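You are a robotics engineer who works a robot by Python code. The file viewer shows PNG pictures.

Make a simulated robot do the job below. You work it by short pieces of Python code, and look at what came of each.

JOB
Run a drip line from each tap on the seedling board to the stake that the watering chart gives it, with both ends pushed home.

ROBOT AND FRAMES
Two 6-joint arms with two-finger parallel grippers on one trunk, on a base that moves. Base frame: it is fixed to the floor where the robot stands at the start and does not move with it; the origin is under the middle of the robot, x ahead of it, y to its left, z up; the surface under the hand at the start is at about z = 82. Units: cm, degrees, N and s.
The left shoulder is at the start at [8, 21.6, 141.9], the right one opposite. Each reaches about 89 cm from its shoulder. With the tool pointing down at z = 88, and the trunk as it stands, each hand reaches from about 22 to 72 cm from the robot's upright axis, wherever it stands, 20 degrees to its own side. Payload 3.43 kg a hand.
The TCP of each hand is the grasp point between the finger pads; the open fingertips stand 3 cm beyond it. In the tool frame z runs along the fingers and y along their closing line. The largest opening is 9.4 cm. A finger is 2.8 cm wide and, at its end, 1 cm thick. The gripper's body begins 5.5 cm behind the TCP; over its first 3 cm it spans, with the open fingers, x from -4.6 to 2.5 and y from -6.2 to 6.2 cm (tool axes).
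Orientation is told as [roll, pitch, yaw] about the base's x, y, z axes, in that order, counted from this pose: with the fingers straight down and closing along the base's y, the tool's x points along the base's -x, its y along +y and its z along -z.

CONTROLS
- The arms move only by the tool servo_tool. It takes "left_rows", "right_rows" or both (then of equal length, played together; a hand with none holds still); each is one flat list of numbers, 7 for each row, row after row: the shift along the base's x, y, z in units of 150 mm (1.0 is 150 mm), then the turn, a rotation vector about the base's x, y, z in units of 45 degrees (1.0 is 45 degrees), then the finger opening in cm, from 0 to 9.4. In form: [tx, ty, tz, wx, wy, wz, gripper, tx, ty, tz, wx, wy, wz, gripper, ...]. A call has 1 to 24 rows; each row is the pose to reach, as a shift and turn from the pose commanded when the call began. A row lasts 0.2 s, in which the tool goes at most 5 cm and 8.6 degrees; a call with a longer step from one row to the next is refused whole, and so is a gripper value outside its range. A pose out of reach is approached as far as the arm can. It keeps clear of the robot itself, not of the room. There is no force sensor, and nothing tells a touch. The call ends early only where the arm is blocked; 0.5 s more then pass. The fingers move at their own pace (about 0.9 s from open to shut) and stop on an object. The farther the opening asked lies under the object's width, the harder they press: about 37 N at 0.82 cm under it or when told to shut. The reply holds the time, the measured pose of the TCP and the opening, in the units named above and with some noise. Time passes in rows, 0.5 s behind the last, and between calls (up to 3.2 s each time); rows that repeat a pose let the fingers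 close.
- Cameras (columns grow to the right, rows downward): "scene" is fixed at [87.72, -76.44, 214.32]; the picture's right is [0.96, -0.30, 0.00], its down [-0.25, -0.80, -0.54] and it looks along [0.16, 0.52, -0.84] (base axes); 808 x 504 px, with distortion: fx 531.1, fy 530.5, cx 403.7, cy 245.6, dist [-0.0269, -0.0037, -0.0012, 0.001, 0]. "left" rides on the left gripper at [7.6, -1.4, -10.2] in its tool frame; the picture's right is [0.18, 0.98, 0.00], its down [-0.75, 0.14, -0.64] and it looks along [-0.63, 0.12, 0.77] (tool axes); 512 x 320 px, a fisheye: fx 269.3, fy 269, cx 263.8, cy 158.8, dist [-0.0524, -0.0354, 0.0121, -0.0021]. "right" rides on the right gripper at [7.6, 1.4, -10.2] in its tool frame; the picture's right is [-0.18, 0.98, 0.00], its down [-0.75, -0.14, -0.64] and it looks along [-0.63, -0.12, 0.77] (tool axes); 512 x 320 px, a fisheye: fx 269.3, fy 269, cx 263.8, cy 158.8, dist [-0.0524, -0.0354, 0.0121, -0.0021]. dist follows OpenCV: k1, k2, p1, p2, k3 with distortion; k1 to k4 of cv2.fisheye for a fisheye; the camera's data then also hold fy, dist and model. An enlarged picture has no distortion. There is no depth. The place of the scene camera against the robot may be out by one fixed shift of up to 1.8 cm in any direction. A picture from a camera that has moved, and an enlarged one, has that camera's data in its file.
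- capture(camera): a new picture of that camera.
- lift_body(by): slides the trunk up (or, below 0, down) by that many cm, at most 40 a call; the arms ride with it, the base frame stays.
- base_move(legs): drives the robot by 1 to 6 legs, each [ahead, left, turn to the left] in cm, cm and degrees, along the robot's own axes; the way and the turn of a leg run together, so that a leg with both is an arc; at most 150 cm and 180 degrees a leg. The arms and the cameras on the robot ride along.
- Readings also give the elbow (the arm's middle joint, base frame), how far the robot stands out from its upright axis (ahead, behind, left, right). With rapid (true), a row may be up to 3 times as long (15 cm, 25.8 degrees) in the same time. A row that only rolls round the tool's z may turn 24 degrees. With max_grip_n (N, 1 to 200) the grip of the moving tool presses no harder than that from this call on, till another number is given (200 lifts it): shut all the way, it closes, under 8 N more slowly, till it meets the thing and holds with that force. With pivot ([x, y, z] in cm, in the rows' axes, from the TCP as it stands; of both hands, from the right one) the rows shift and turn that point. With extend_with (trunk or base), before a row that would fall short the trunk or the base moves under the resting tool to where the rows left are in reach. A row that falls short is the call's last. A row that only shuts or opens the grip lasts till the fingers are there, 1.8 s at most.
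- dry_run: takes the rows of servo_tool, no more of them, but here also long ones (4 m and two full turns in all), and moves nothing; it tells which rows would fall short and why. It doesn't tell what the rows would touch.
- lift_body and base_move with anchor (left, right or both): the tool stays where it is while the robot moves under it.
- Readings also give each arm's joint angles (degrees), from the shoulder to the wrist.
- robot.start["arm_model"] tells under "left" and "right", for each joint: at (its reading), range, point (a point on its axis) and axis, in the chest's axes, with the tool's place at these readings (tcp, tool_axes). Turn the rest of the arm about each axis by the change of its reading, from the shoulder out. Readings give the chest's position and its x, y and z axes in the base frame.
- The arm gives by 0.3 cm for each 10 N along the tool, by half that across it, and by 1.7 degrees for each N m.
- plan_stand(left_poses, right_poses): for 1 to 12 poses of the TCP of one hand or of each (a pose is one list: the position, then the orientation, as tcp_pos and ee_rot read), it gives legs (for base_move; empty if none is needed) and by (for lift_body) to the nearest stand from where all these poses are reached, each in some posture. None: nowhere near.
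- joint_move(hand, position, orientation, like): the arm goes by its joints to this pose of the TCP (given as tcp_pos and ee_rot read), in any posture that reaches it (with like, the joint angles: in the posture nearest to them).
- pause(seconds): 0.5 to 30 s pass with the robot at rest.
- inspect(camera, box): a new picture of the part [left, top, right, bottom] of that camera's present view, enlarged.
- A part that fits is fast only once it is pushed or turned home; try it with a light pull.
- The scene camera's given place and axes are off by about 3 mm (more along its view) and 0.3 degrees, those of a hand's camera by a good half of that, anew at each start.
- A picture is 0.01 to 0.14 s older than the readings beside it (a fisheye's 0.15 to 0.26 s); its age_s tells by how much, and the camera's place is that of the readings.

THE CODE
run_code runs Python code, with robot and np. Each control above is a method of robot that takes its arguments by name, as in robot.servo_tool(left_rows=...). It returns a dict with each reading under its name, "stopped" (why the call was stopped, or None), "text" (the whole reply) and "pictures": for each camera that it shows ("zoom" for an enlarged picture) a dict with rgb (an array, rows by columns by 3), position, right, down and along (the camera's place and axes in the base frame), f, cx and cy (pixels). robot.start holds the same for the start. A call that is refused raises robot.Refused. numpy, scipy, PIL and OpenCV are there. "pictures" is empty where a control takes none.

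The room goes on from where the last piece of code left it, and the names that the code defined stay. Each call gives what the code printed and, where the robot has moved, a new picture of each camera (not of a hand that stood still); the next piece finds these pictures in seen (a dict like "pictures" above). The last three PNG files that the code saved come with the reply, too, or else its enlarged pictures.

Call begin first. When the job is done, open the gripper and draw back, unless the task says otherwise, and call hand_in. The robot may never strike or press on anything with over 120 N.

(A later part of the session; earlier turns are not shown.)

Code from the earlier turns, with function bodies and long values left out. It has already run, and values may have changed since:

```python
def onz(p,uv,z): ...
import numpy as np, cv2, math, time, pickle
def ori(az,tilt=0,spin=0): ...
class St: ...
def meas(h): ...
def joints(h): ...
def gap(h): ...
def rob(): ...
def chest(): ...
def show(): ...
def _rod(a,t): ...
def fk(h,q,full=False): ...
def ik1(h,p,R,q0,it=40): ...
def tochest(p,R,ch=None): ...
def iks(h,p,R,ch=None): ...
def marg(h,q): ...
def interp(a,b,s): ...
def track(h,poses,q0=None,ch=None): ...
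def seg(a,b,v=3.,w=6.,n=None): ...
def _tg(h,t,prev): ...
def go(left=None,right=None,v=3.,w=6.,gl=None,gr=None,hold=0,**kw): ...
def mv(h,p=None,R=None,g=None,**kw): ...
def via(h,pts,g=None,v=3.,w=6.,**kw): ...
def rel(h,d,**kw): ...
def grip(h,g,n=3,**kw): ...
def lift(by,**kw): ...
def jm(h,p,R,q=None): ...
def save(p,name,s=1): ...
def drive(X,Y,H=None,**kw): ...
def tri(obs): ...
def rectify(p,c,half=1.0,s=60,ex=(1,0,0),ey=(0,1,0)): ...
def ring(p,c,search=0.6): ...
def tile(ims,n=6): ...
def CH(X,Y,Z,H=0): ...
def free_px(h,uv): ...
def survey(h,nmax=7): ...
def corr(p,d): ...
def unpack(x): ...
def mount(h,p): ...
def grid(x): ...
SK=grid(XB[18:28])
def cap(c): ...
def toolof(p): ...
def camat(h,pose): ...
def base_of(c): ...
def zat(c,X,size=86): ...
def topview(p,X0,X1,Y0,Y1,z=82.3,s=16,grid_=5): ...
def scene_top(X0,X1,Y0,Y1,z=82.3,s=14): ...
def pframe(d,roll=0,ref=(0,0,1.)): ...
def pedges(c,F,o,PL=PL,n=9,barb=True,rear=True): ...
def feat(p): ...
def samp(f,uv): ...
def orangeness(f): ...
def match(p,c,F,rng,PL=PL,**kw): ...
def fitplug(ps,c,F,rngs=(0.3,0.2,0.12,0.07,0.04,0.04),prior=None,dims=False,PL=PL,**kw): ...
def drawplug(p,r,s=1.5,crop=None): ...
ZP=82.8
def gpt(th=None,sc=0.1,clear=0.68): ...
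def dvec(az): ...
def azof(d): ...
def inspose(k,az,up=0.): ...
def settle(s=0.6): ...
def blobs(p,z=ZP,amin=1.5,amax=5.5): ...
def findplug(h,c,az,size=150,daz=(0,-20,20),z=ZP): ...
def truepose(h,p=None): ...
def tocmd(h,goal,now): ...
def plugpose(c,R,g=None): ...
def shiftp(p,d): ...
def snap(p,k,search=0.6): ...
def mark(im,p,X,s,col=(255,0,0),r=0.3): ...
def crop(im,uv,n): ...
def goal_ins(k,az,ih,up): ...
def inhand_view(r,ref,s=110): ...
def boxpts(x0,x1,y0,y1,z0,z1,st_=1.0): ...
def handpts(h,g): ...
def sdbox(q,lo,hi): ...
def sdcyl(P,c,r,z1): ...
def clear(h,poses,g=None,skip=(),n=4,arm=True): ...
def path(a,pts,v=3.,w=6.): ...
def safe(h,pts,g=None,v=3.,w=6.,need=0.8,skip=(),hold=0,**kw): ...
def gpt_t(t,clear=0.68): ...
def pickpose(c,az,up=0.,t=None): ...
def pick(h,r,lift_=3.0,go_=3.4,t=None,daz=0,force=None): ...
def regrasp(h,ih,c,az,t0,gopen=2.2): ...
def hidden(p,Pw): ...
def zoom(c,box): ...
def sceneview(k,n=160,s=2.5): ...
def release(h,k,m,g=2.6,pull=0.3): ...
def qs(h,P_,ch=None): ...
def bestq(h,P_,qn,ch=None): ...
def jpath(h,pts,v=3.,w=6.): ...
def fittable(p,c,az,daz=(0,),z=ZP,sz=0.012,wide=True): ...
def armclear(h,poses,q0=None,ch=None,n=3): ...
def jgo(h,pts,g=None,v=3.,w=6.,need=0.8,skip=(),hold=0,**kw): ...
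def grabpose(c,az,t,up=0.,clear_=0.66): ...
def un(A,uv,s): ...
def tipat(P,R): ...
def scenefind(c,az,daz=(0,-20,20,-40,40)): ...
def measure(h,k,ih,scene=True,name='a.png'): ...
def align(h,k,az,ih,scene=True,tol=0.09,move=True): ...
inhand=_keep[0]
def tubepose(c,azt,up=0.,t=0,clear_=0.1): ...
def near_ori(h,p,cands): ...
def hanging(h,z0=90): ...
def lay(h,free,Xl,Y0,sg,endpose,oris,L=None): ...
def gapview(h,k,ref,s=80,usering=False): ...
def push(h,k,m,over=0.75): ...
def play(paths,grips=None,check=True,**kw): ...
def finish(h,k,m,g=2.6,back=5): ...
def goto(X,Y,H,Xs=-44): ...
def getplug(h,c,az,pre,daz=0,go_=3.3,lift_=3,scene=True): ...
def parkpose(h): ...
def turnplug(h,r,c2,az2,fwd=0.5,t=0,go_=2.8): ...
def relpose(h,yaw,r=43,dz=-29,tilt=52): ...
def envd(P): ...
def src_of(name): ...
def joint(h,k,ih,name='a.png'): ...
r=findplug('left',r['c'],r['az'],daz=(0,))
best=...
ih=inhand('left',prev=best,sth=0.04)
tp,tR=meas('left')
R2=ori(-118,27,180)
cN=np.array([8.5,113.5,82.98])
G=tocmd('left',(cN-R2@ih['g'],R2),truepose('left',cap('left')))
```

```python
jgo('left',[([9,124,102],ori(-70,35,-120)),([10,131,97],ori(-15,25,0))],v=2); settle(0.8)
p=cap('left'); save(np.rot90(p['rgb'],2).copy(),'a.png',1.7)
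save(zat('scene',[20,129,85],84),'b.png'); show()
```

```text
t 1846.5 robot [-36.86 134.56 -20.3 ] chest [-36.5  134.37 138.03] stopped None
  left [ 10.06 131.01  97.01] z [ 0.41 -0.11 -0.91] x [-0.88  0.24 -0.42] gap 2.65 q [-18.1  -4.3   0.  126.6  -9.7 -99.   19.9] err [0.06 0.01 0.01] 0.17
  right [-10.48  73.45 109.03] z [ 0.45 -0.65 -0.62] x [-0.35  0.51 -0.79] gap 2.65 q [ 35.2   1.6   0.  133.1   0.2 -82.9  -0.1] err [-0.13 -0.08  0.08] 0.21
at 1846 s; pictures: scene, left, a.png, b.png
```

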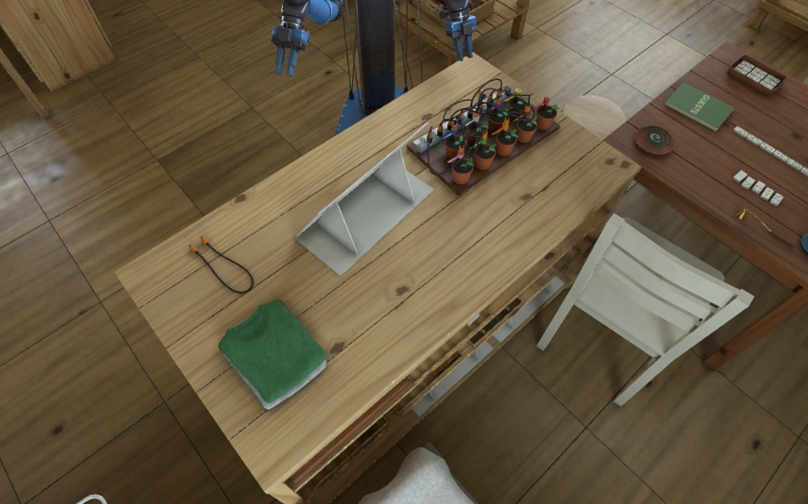

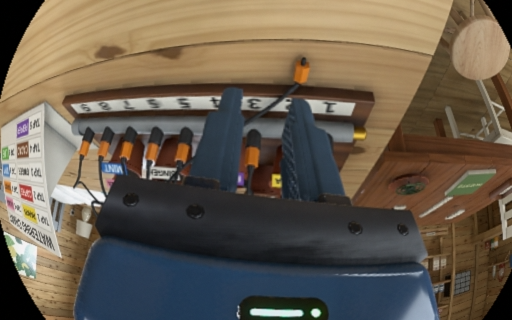

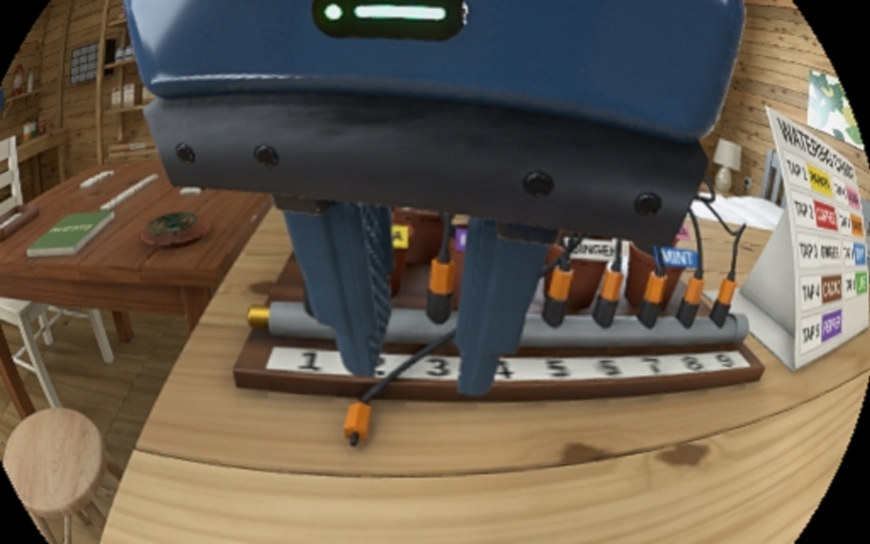

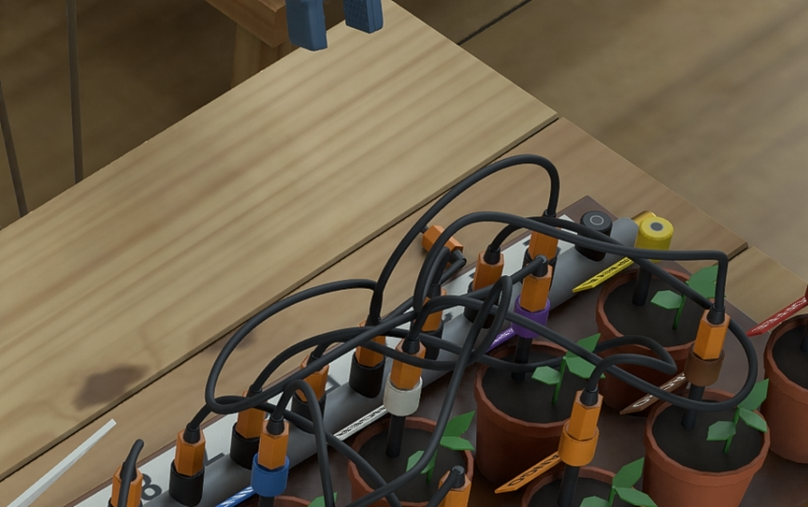

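```python
p=cap('left'); c=onz(p,(303,71),ZP); print(c)
r=findplug('left',c,178,daz=(0,-15,15)); save(drawplug(r['p'],r,1),'b.png'); c=r['c'].copy(); c[2]=ZP
print(clear('left',pickpose(c,r['az'],0,0),2.8,n=3),qs('left',pickpose(c,r['az'],0,0)))
jgo('left',[pickpose(c+[-3,0,0],r['az'],7,-8),pickpose(c,r['az'],3.5,0)],g=2.8,v=1.5,hold=2); settle(0.8)
r=findplug('left',c,r['az'],daz=(0,)); save(drawplug(r['p'],r,1),'a.png')
```

```text
[ 19.25 133.3   82.8 ]
plug [ 19.36 133.15  82.8 ] az 172.6 dz 0.02 q 0.74
[('finger', 'table', 0.12, 0), ('finger', 'board', 1.47, 0), ('body', 't2+', 2.9, 0)] [[-4, 15, 84, 0, -99, 17]]
plug [ 19.39 133.16  82.78] az 172.6 dz 0.02 q 0.51
at 1850 s; pictures: scene, left, b.png, a.png
```

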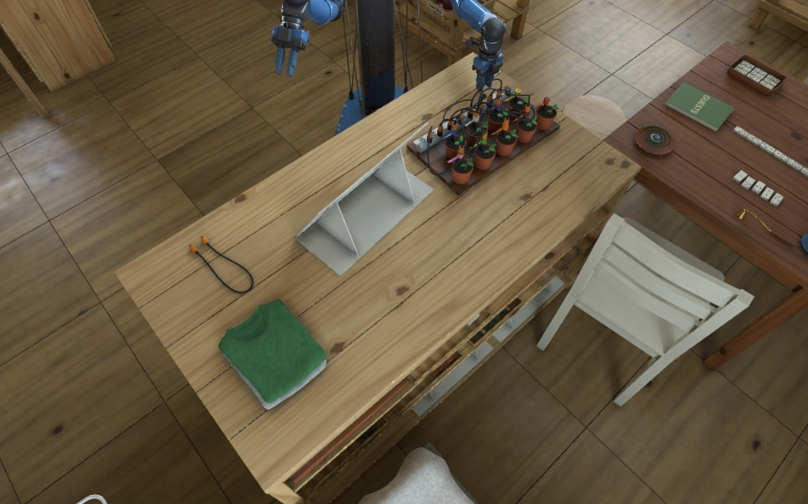

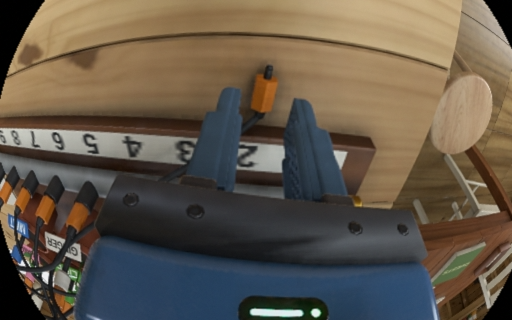

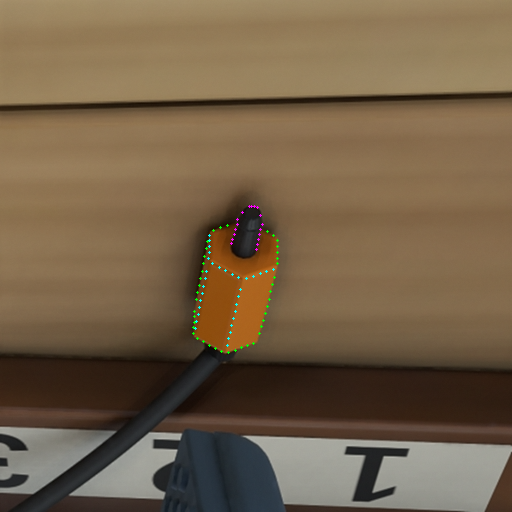

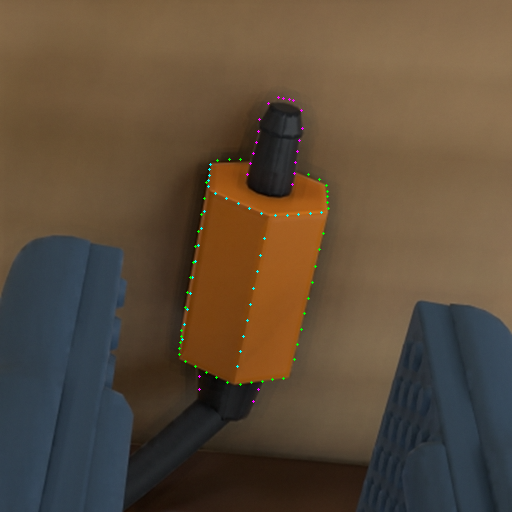

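```python
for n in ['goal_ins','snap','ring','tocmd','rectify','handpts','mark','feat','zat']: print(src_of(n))
gH=np.array([0.5,0,2.32])
for a in (-70,-55,-45,-30):
    R_=ori(a,90,0); P_=(SK['red']+[0,0,1.1]-R_@gH,R_)
    print(a,qs('left',P_),clear('left',P_,2.6,skip=[('finger','red')],n=4),armclear('left',[P_])[:2] if qs('left',P_) else '')
```

```text
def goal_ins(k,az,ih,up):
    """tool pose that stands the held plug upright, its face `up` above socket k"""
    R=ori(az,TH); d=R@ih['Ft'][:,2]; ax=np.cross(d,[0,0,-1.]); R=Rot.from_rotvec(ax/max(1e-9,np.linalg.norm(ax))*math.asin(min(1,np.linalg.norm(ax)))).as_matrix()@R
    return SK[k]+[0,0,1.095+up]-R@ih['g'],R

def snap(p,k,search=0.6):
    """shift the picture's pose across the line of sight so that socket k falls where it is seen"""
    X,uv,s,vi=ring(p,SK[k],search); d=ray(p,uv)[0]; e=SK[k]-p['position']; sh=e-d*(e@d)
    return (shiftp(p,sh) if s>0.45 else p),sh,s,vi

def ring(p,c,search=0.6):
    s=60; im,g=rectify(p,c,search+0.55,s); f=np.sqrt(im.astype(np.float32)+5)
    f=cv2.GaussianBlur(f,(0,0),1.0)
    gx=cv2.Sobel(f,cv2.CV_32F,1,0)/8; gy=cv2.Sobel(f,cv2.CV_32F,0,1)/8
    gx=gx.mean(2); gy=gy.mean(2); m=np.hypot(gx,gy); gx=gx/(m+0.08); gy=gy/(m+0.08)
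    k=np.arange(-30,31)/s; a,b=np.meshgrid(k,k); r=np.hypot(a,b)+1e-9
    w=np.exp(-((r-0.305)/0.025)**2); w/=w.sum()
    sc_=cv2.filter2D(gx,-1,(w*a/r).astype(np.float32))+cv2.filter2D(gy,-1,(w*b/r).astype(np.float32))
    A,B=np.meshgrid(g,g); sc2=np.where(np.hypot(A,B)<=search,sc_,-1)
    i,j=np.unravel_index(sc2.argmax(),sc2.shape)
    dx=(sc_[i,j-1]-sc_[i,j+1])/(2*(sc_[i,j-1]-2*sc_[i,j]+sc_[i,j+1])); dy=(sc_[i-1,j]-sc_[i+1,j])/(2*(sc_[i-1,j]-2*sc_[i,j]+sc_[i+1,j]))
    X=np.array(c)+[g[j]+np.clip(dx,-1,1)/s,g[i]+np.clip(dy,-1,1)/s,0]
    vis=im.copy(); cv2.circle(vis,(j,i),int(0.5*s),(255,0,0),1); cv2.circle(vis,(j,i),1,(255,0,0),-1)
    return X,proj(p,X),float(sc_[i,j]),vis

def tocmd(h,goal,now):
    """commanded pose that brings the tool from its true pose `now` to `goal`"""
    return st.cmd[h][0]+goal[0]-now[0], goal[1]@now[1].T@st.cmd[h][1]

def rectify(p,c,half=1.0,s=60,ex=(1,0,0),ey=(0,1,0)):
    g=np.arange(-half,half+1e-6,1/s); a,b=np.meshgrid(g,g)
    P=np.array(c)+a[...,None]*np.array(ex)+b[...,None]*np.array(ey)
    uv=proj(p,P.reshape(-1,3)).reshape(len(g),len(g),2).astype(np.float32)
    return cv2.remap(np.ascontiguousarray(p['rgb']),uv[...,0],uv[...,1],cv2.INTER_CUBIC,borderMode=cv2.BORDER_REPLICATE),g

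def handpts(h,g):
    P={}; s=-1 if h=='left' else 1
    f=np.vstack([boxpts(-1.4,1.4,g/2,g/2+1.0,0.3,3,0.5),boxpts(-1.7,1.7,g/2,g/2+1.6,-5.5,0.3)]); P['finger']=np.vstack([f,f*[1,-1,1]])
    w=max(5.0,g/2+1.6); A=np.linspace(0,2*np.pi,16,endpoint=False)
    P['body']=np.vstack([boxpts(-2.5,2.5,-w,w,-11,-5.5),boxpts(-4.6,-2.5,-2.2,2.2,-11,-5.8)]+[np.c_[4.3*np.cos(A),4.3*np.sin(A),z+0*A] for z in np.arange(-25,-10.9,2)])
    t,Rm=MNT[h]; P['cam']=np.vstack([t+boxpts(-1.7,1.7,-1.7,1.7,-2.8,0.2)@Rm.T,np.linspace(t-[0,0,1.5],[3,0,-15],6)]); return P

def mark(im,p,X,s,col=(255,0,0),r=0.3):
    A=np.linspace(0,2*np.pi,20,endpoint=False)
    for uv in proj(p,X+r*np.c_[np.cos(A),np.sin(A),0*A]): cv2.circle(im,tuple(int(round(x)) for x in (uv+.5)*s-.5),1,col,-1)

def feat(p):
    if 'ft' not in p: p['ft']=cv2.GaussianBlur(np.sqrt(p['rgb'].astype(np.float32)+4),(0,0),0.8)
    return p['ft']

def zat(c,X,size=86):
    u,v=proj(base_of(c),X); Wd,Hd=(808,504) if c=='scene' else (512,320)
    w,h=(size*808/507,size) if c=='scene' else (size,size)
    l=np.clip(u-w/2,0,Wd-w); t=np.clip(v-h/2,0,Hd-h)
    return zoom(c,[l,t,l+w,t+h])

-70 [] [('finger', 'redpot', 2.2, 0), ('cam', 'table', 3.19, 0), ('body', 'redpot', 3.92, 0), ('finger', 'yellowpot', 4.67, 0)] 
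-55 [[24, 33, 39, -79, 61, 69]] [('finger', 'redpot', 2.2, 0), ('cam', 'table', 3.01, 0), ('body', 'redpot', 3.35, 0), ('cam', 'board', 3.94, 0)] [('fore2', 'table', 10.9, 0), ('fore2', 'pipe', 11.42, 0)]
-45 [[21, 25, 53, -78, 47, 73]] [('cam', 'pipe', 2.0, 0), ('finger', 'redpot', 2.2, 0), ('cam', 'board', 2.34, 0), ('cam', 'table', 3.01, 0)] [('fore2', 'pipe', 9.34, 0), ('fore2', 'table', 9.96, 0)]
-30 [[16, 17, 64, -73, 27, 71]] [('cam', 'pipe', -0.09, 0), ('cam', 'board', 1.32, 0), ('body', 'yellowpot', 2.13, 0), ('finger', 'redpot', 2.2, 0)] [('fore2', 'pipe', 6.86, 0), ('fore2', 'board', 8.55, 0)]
at 1850 s; pictures: none, as the robot has not moved
```

```python
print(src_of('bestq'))
r['c'][2]=ZP
def toppose(c,az,up=0.,g=gH):
    R=ori(az,0,180); return np.array(c,float)-R@g+[0,0,up],R
for up in (1.0,0.03):
    now=truepose('left',r['p']); tp=toolof(r['p']); c=r['c'].copy(); c[:2]+=(now[0]-tp[0])[:2]
    mv('left',*tocmd('left',toppose(c,r['az'],up),now),v=1.0,g=2.7,hold=2); settle(0.5)
    p=zat('left',r['c'],86); r2=fittable(p,r['c'],r['az'],wide=True); r2['p']=p; r2['az']=azof(r2['F'][:,2])
    tp,tR=toolof(p); print(up,r2['c'],round(r2['az'],1),'dz',round(r2['F'][2,2],2),'q',round(r2['q'],2),'in tool',tR.T@(r2['c']-tp),tp[2],meas('left')[0][2]); r=r2
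save(drawplug(p,r,1),'a.png')
```

```text
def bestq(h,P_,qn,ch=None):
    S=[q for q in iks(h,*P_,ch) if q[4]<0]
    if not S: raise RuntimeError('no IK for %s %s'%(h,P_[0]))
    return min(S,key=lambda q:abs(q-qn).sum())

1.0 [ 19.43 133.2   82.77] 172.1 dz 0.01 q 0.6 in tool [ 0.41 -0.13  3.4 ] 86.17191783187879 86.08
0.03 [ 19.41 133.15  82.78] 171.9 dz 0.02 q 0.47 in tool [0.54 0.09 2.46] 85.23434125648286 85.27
at 1853 s; pictures: scene, left, a.png
```

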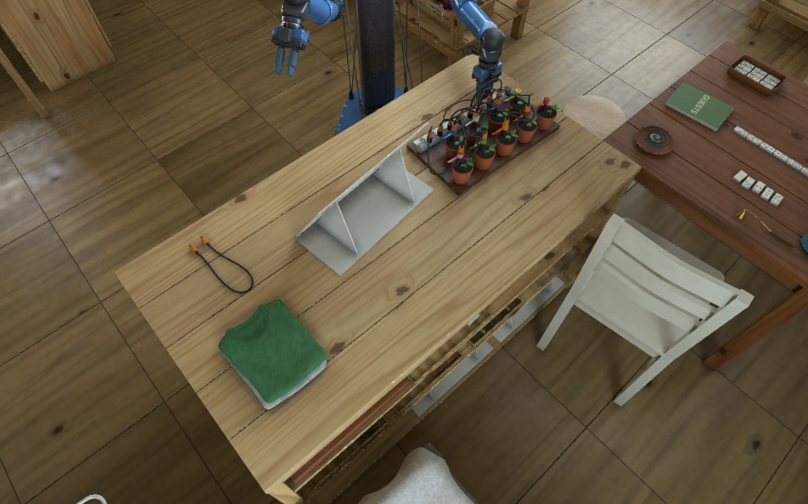

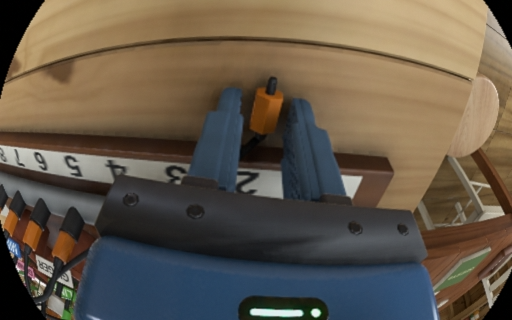

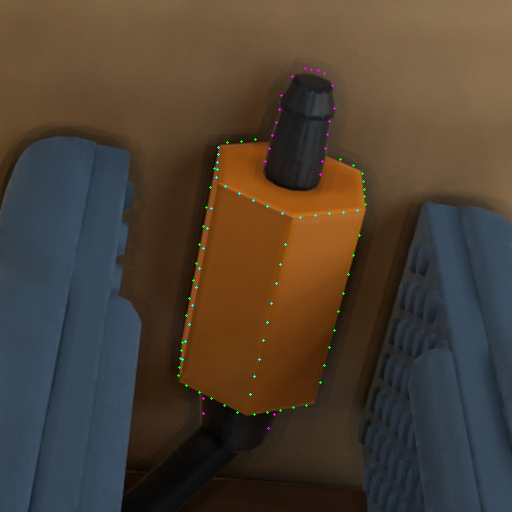

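```python
rel('left',[0,0,-0.13],hold=2); settle(0.5); print(meas('left')[0])
grip('left',0,n=1); settle(0.6); print(gap('left'))
assert gap('left')>1.1
rel('left',[-2.5,0,3],v=1); settle(0.6)
best=None
for th in (84,90,96):
    t=math.radians(th); x=inhand('left',np.array([0.54,0,2.33]),np.array([math.sin(t),0,math.cos(t)]),sth=0.05)
    if best is None or x['q']>best['q']: best=x
ih=best; save(drawplug(ih['p'],ih,1),'a.png')
```

```text
[ 19.98 133.03  85.02]
1.44
in hand [0.47 0.05 2.42] theta 91.3 side 0.2 q 0.5 gap 1.44
in hand [0.47 0.05 2.41] theta 91.3 side 0.2 q 0.49 gap 1.44
in hand [0.4  0.07 2.52] theta 90.4 side 0.1 q 0.48 gap 1.44
at 1858 s; pictures: scene, left, a.png
```

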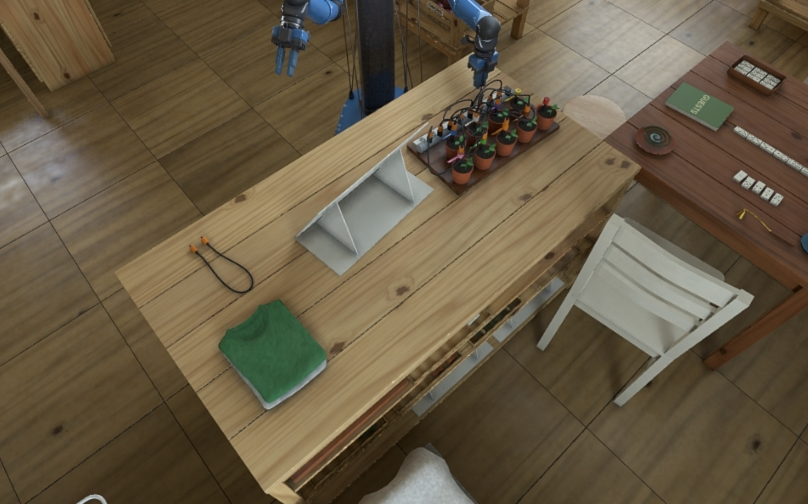

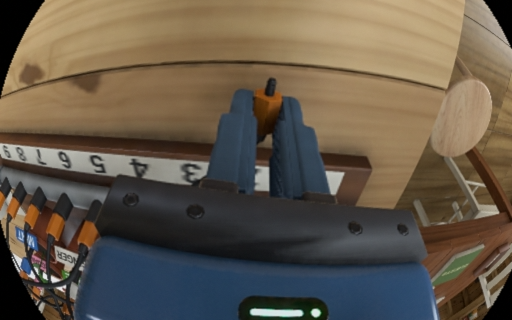

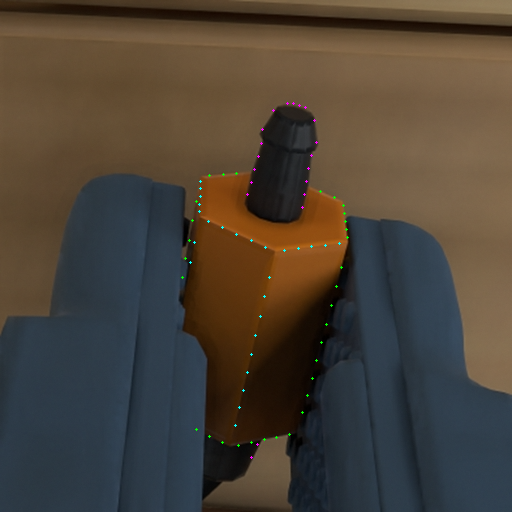

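```python
def pp(c,R): return np.array(c,float)-R@ih['g'],R
wp_=[pp([14,135,92],ori(-12,20)),pp([20,139,106],ori(-25,58)),pp([27,141,114],ori(-35,72))]
wp2=[pp([38,140,111],ori(-48,84)),pp([43.2,136.8,102],ori(-52,90))]
for P_ in wp_+wp2: print(np.round(P_[0],1),[np.round(q).astype(int).tolist() for q in iks('left',*P_) if q[4]<0])
jgo('left',wp_,v=1.6,w=4); settle(1)
save(zoom('scene',[410,10,610,170]),'a.png'); print(gap('left'))
```

```text
[ 13.6 135.   94.4] [[-8, -2, 121, -6, -99, 15]]
[ 18.3 139.7 107.7] [[9, -10, 138, 12, -72, -11]]
[ 25.2 142.2 115.2] [[23, 3, 131, 38, -71, -28]]
[ 36.4 141.7 111.7] [[27, 17, 97, 68, -61, -58]]
[ 41.7 138.7 102.5] [[24, 26, 63, 91, -55, -92]]
1.43
at 1864 s; pictures: scene, left, a.png
```

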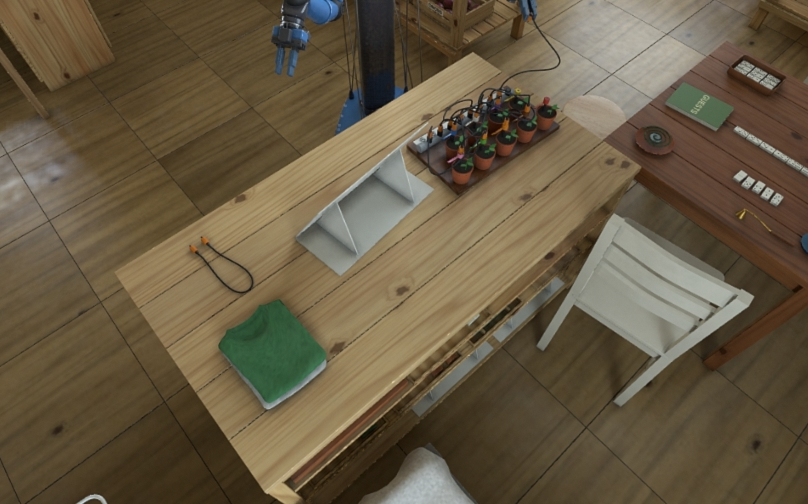

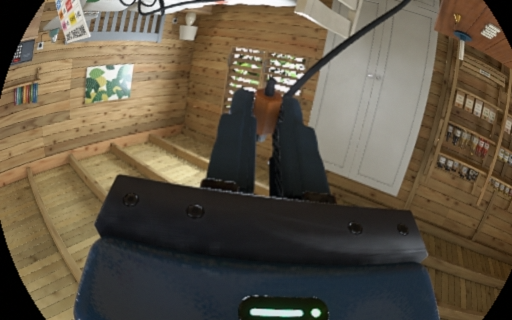

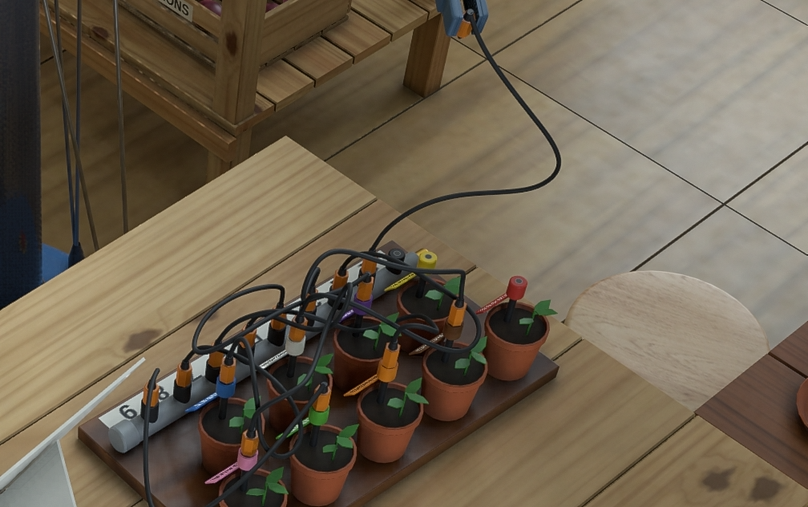

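```python
wp_=[pp([29,153,113],ori(-25,75)),pp([40,153,110],ori(-30,80))]
for P_ in wp_: print(np.round(P_[0],1),[np.round(q).astype(int).tolist() for q in iks('left',*P_) if q[4]<0])
jgo('left',wp_[:1],v=1.4,w=4); settle(1); z1=zoom('scene',[430,0,670,160])
jgo('left',wp_[1:],v=1.4,w=4); settle(1); z2=zoom('scene',[430,0,670,160])
save(z1,'a.png'); save(z2,'b.png'); print(gap('left'))
```

```text
[ 27.  153.9 114.1] [[39, 3, 127, 46, -68, -35]]
[ 38.  154.1 110.9] [[37, 16, 99, 58, -57, -51]]
1.43
at 1871 s; pictures: scene, left, a.png, b.png
```

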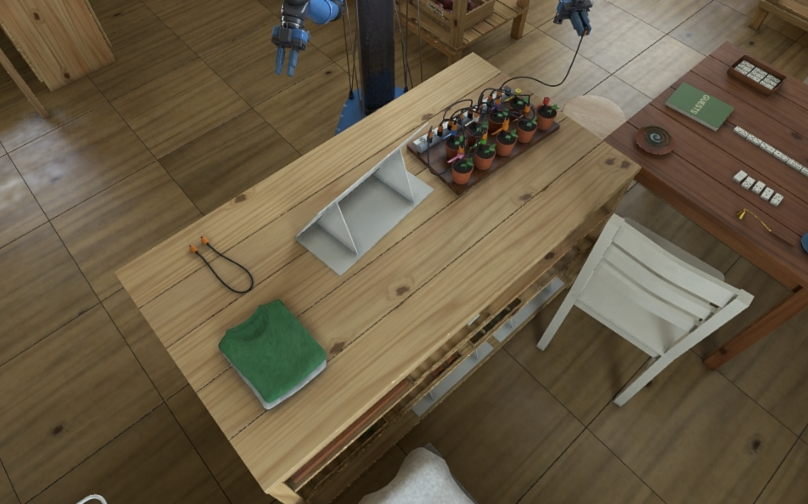

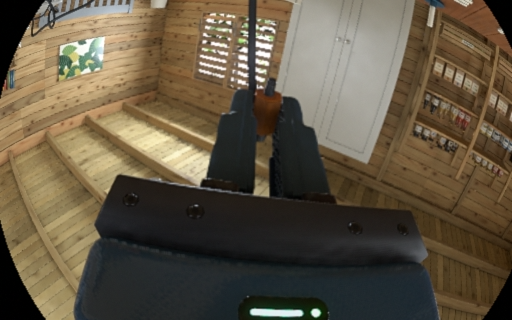

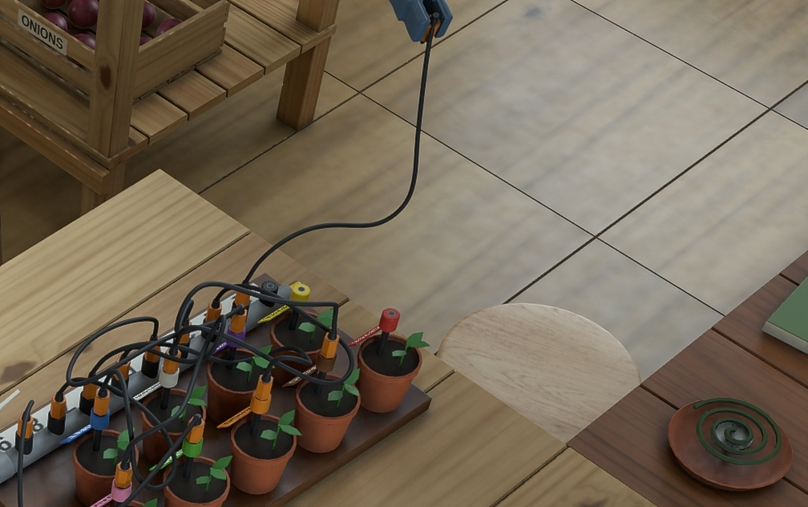

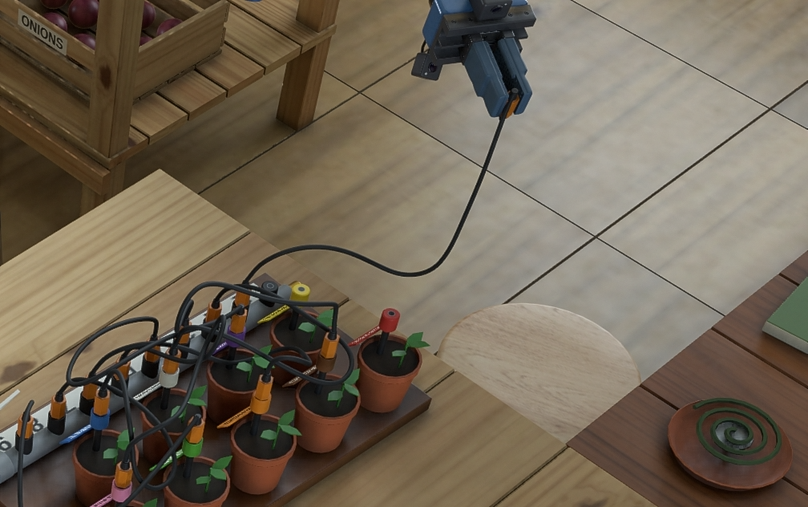

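```python
wp_=[pp([41,147,108],ori(-42,85)),pp([42,140,105],ori(-50,90)),pp([43,137.2,101],ori(-52,90))]
for P_ in wp_: print(np.round(P_[0],1),[np.round(q).astype(int).tolist() for q in iks('left',*P_) if q[4]<0])
jgo('left',wp_[:2],v=1.2,w=4); settle(1); save(zoom('scene',[440,20,640,160]),'a.png')
jgo('left',wp_[2:],v=1.0,w=4); settle(1); save(zoom('scene',[440,40,640,170]),'b.png'); print(gap('left'))
```

```text
[ 39.2 148.5 108.7] [[33, 19, 88, 73, -58, -67]]
[ 40.4 141.8 105.5] [[27, 22, 74, 86, -57, -83]]
[ 41.5 139.1 101.5] [[24, 26, 61, 92, -56, -94]]
1.43
at 1877 s; pictures: scene, left, a.png, b.png
```

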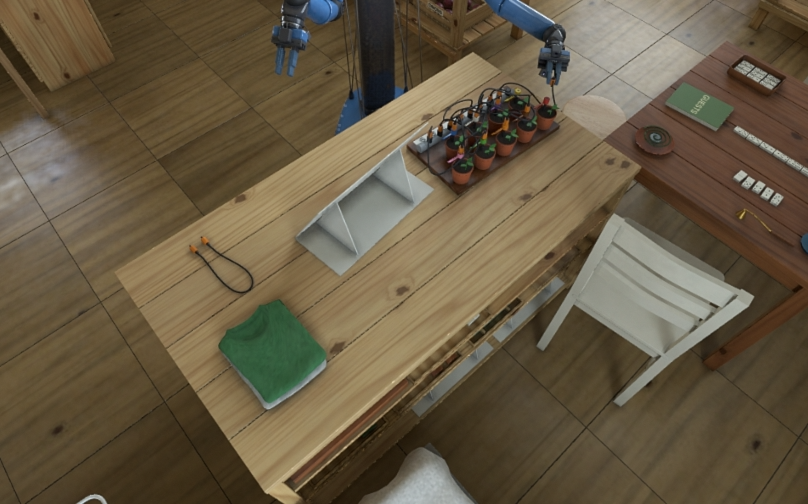

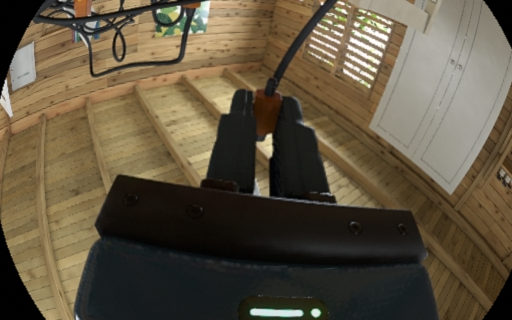

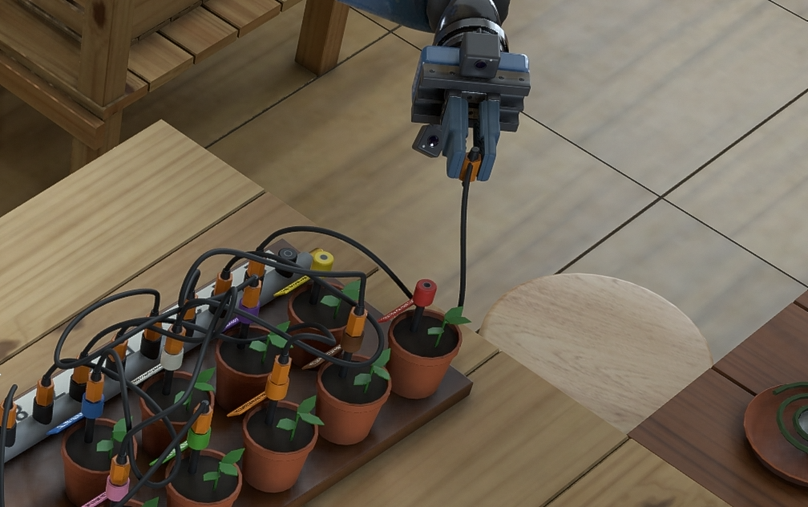

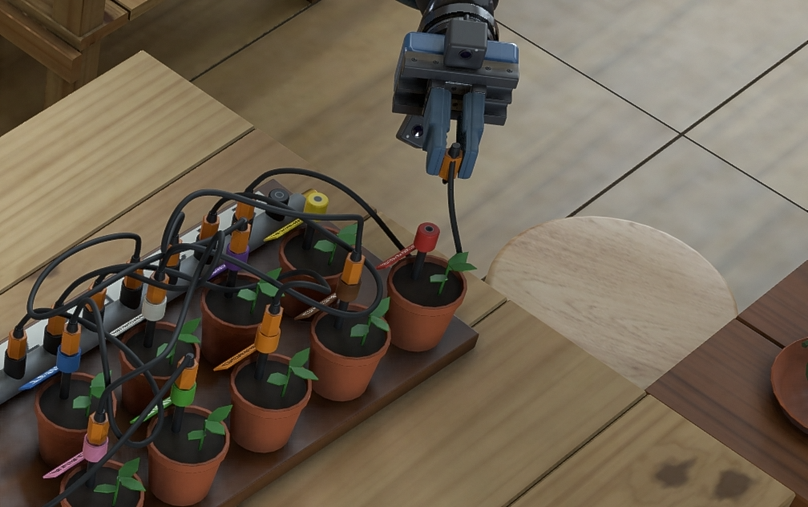

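```python
wp_=[pp([42,141,107],ori(-50,88)),pp([40,145,118],ori(-42,85)),pp([37,138,127],ori(-42,88))]
wp2=[pp([35,124,126],ori(-45,88)),pp([34,114,121],ori(-48,88))]
for P_ in wp_+wp2: print(np.round(P_[0],1),[np.round(q).astype(int).tolist() for q in iks('left',*P_) if q[4]<0])
jgo('left',wp_,v=1.3,w=4); settle(1); save(zoom('scene',[410,0,650,160]),'a.png'); print(gap('left'))
```

```text
[ 40.4 142.8 107.6] [[28, 23, 78, 81, -59, -76]]
[ 38.2 146.5 118.7] [[31, 22, 102, 63, -63, -48]]
[ 35.2 139.6 127.6] [[22, 24, 116, 51, -64, -30]]
[ 33.3 125.7 126.6] [[4, 23, 114, 36, -56, -23]]
[ 32.4 115.8 121.6] [[-7, 23, 104, 31, -43, -24]]
1.43
at 1884 s; pictures: scene, left, a.png
```

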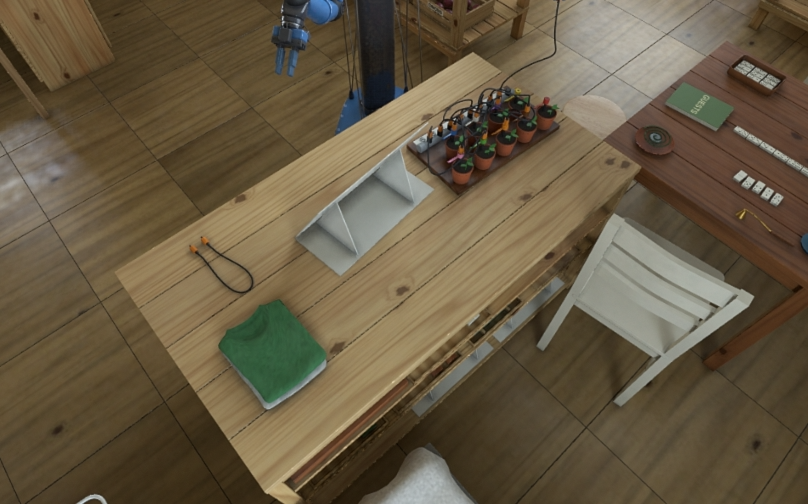

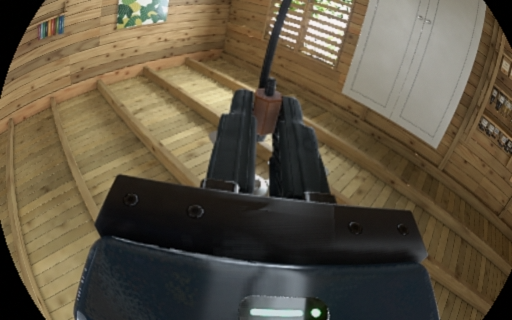

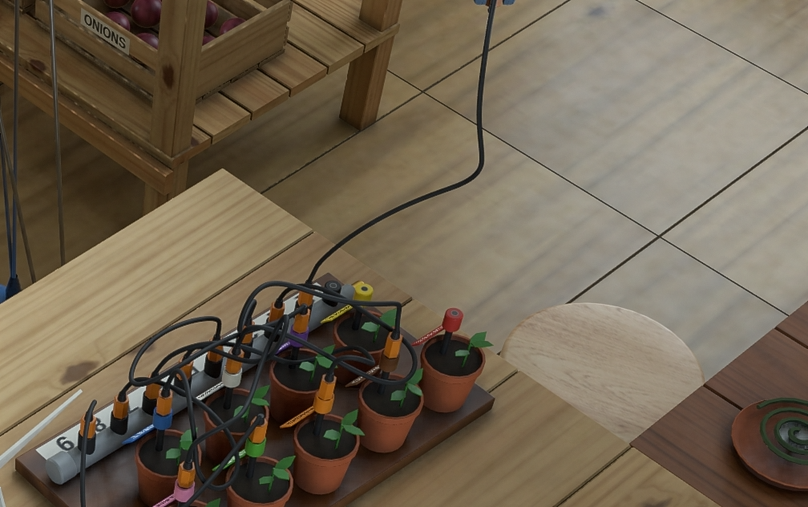

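```python
jgo('left',wp2,v=1.3,w=4); settle(1); save(zoom('scene',[380,0,620,190]),'a.png'); print(gap('left'))
```

```text
1.43
at 1890 s; pictures: scene, left, a.png
```

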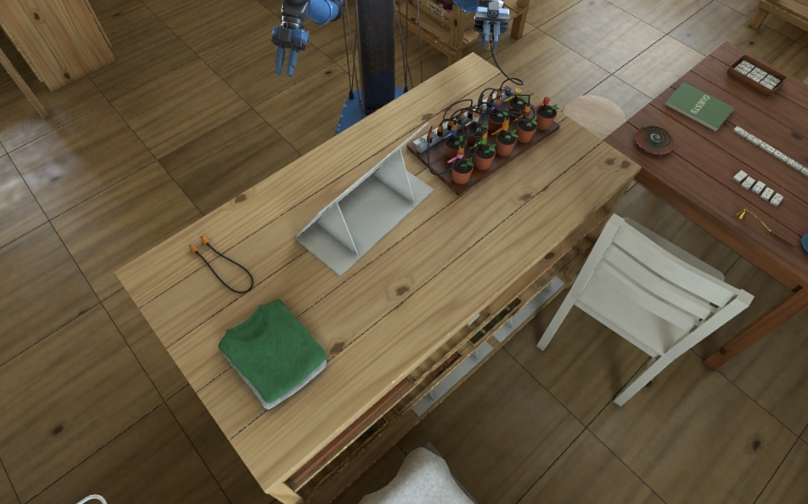

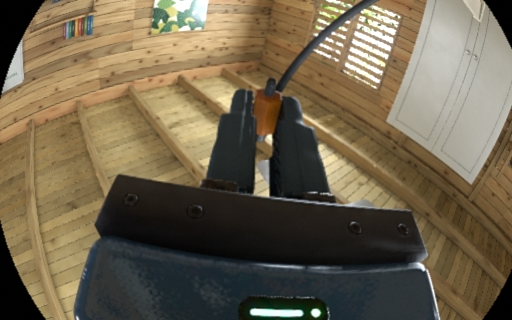

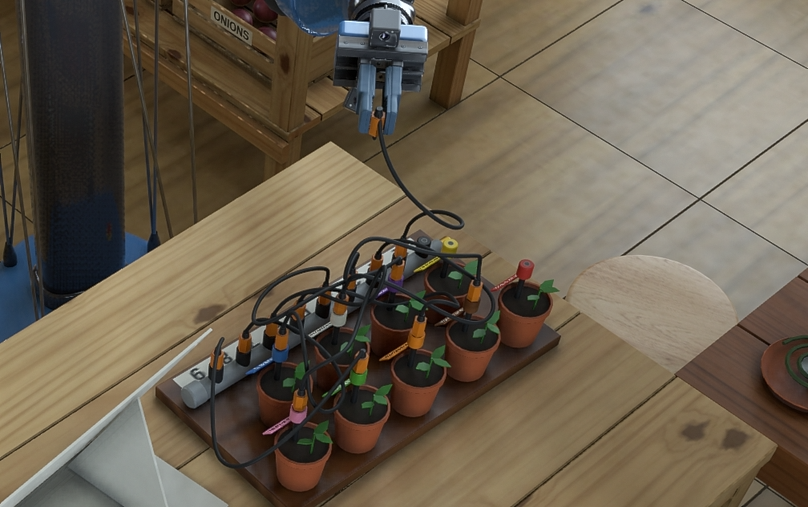

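```python
wp_=[pp([37,105,117],ori(-48,86)),pp([40,103,111],ori(-48,80))]
for P_ in wp_: print(np.round(P_[0],1),np.linalg.norm(P_[0]-SK['t2']),[np.round(q).astype(int).tolist() for q in iks('left',*P_) if q[4]<0],clear('left',P_,n=2))
jgo('left',wp_[:1],v=1.2,w=4); settle(1); save(zoom('scene',[400,20,610,180]),'a.png'); print(gap('left'))
```

```text
[ 35.4 106.7 117.6] 39.52337148618317 [[-14, 32, 83, 26, -32, -24]] [('cam', 'white+', 11.61, 0), ('cam', 'purple+', 13.53, 0)]
[ 38.4 104.7 111.9] 37.70711225785482 [[-14, 37, 67, 30, -27, -29]] [('cam', 'white+', 6.46, 0), ('cam', 'white', 9.03, 0)]
1.43
at 1893 s; pictures: scene, left, a.png
```

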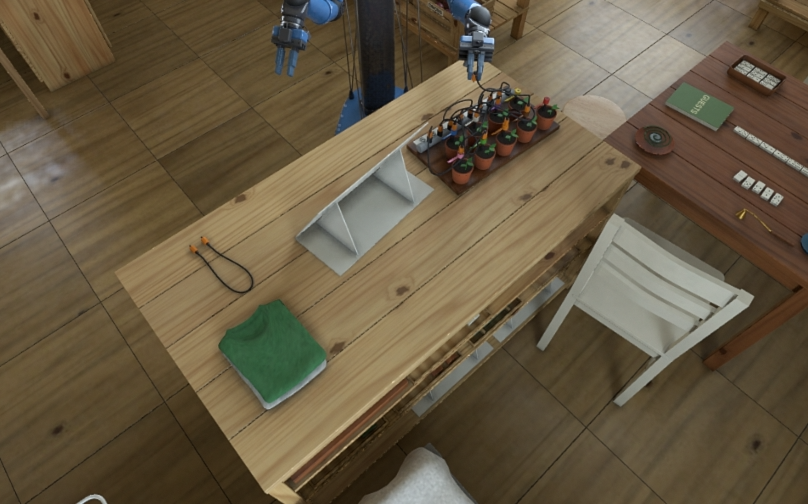

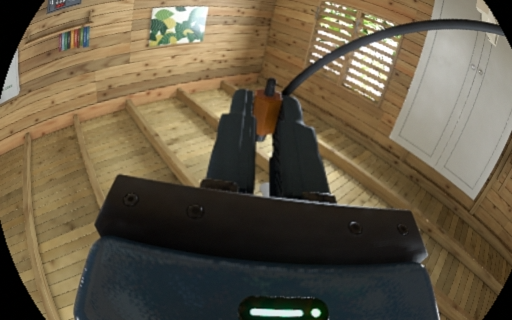

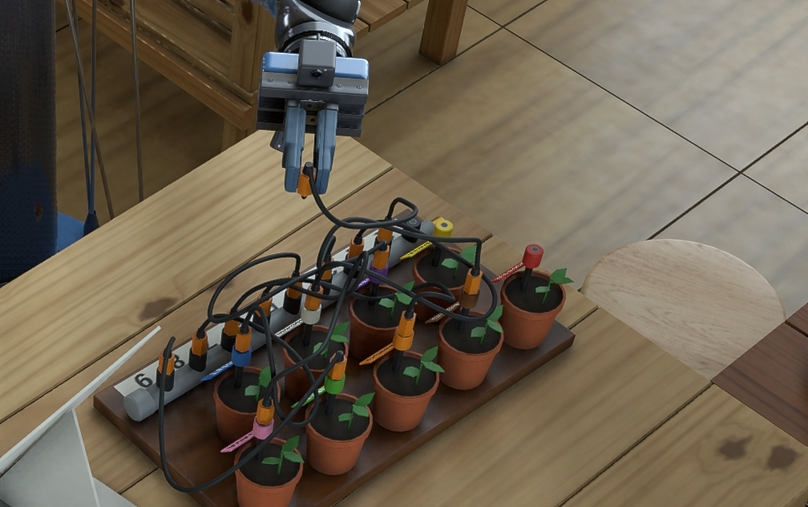

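```python
wp_=[pp([43,111,112],ori(-45,62)),pp([48,120,108],ori(-42,55))]
for P_ in wp_: print(np.round(P_[0],1),np.linalg.norm(P_[0]-SK['t2']),[np.round(q).astype(int).tolist() for q in iks('left',*P_) if q[4]<0],clear('left',P_,n=2))
jgo('left',wp_[:1],v=1.0,w=4); settle(0.8); save(zoom('scene',[420,20,630,180]),'a.png')
jgo('left',wp_[1:],v=1.0,w=4); settle(0.8); save(zoom('scene',[420,20,630,180]),'b.png'); print(gap('left'))
```

```text
[ 41.6 112.3 113.5] 34.98542646333278 [[-8, 41, 74, 18, -55, -19]] [('cam', 'purple+', 11.94, 0), ('finger', 'green+', 13.4, 0)]
[ 46.7 121.1 109.8] 30.777909815155443 [[1, 44, 65, 22, -58, -25]] [('finger', 'orange+', 10.13, 0), ('cam', 'purple+', 11.08, 0)]
1.43
at 1900 s; pictures: scene, left, a.png, b.png
```

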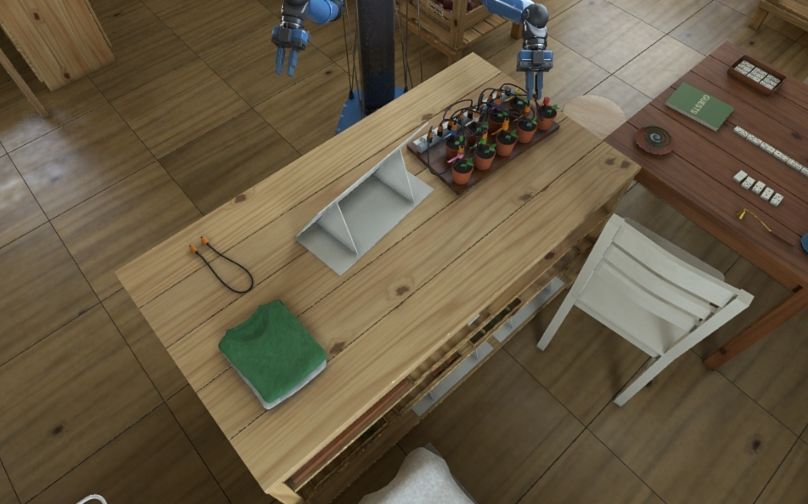

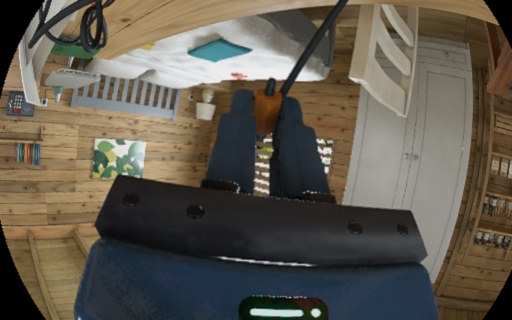

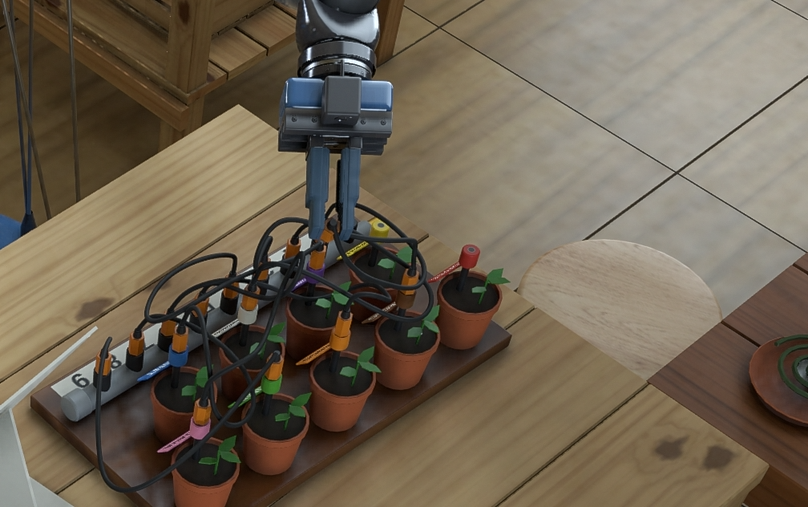

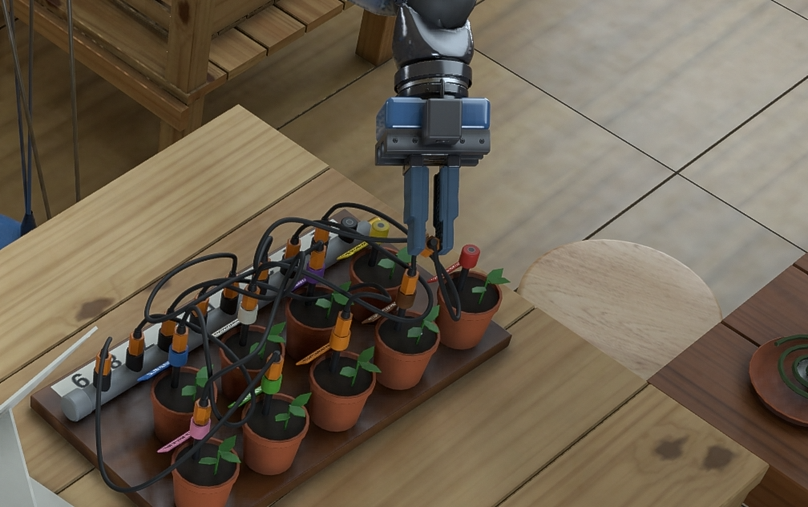

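```python
wp_=[pp([49,128,105],ori(-45,58)),pp([47,135,102],ori(-50,72)),pp([44,136.8,100.5],ori(-52,90))]
for P_ in wp_: print(np.round(P_[0],1),[np.round(q).astype(int).tolist() for q in iks('left',*P_) if q[4]<0],clear('left',P_,n=2))
jgo('left',wp_[:2],v=1.0,w=4); settle(0.8); save(zoom('scene',[450,30,640,170]),'a.png')
jgo('left',wp_[2:],v=0.8,w=3); settle(0.8); save(zoom('scene',[470,40,630,160]),'b.png'); print(gap('left'))
```

```text
[ 47.7 129.2 106.7] [[10, 40, 65, 35, -58, -41]] [('finger', 'brown+', 7.64, 0), ('cam', 'red', 9.97, 0)]
[ 45.6 136.6 103.2] [[20, 32, 64, 62, -55, -68]] [('finger', 'red', 6.97, 0), ('finger', 'brown+', 7.24, 0)]
[ 42.5 138.7 101. ] [[24, 28, 57, 94, -56, -97]] [('finger', 'red', 4.8, 0), ('cam', 'pipe', 5.94, 0)]
1.43
at 1907 s; pictures: scene, left, a.png, b.png
```

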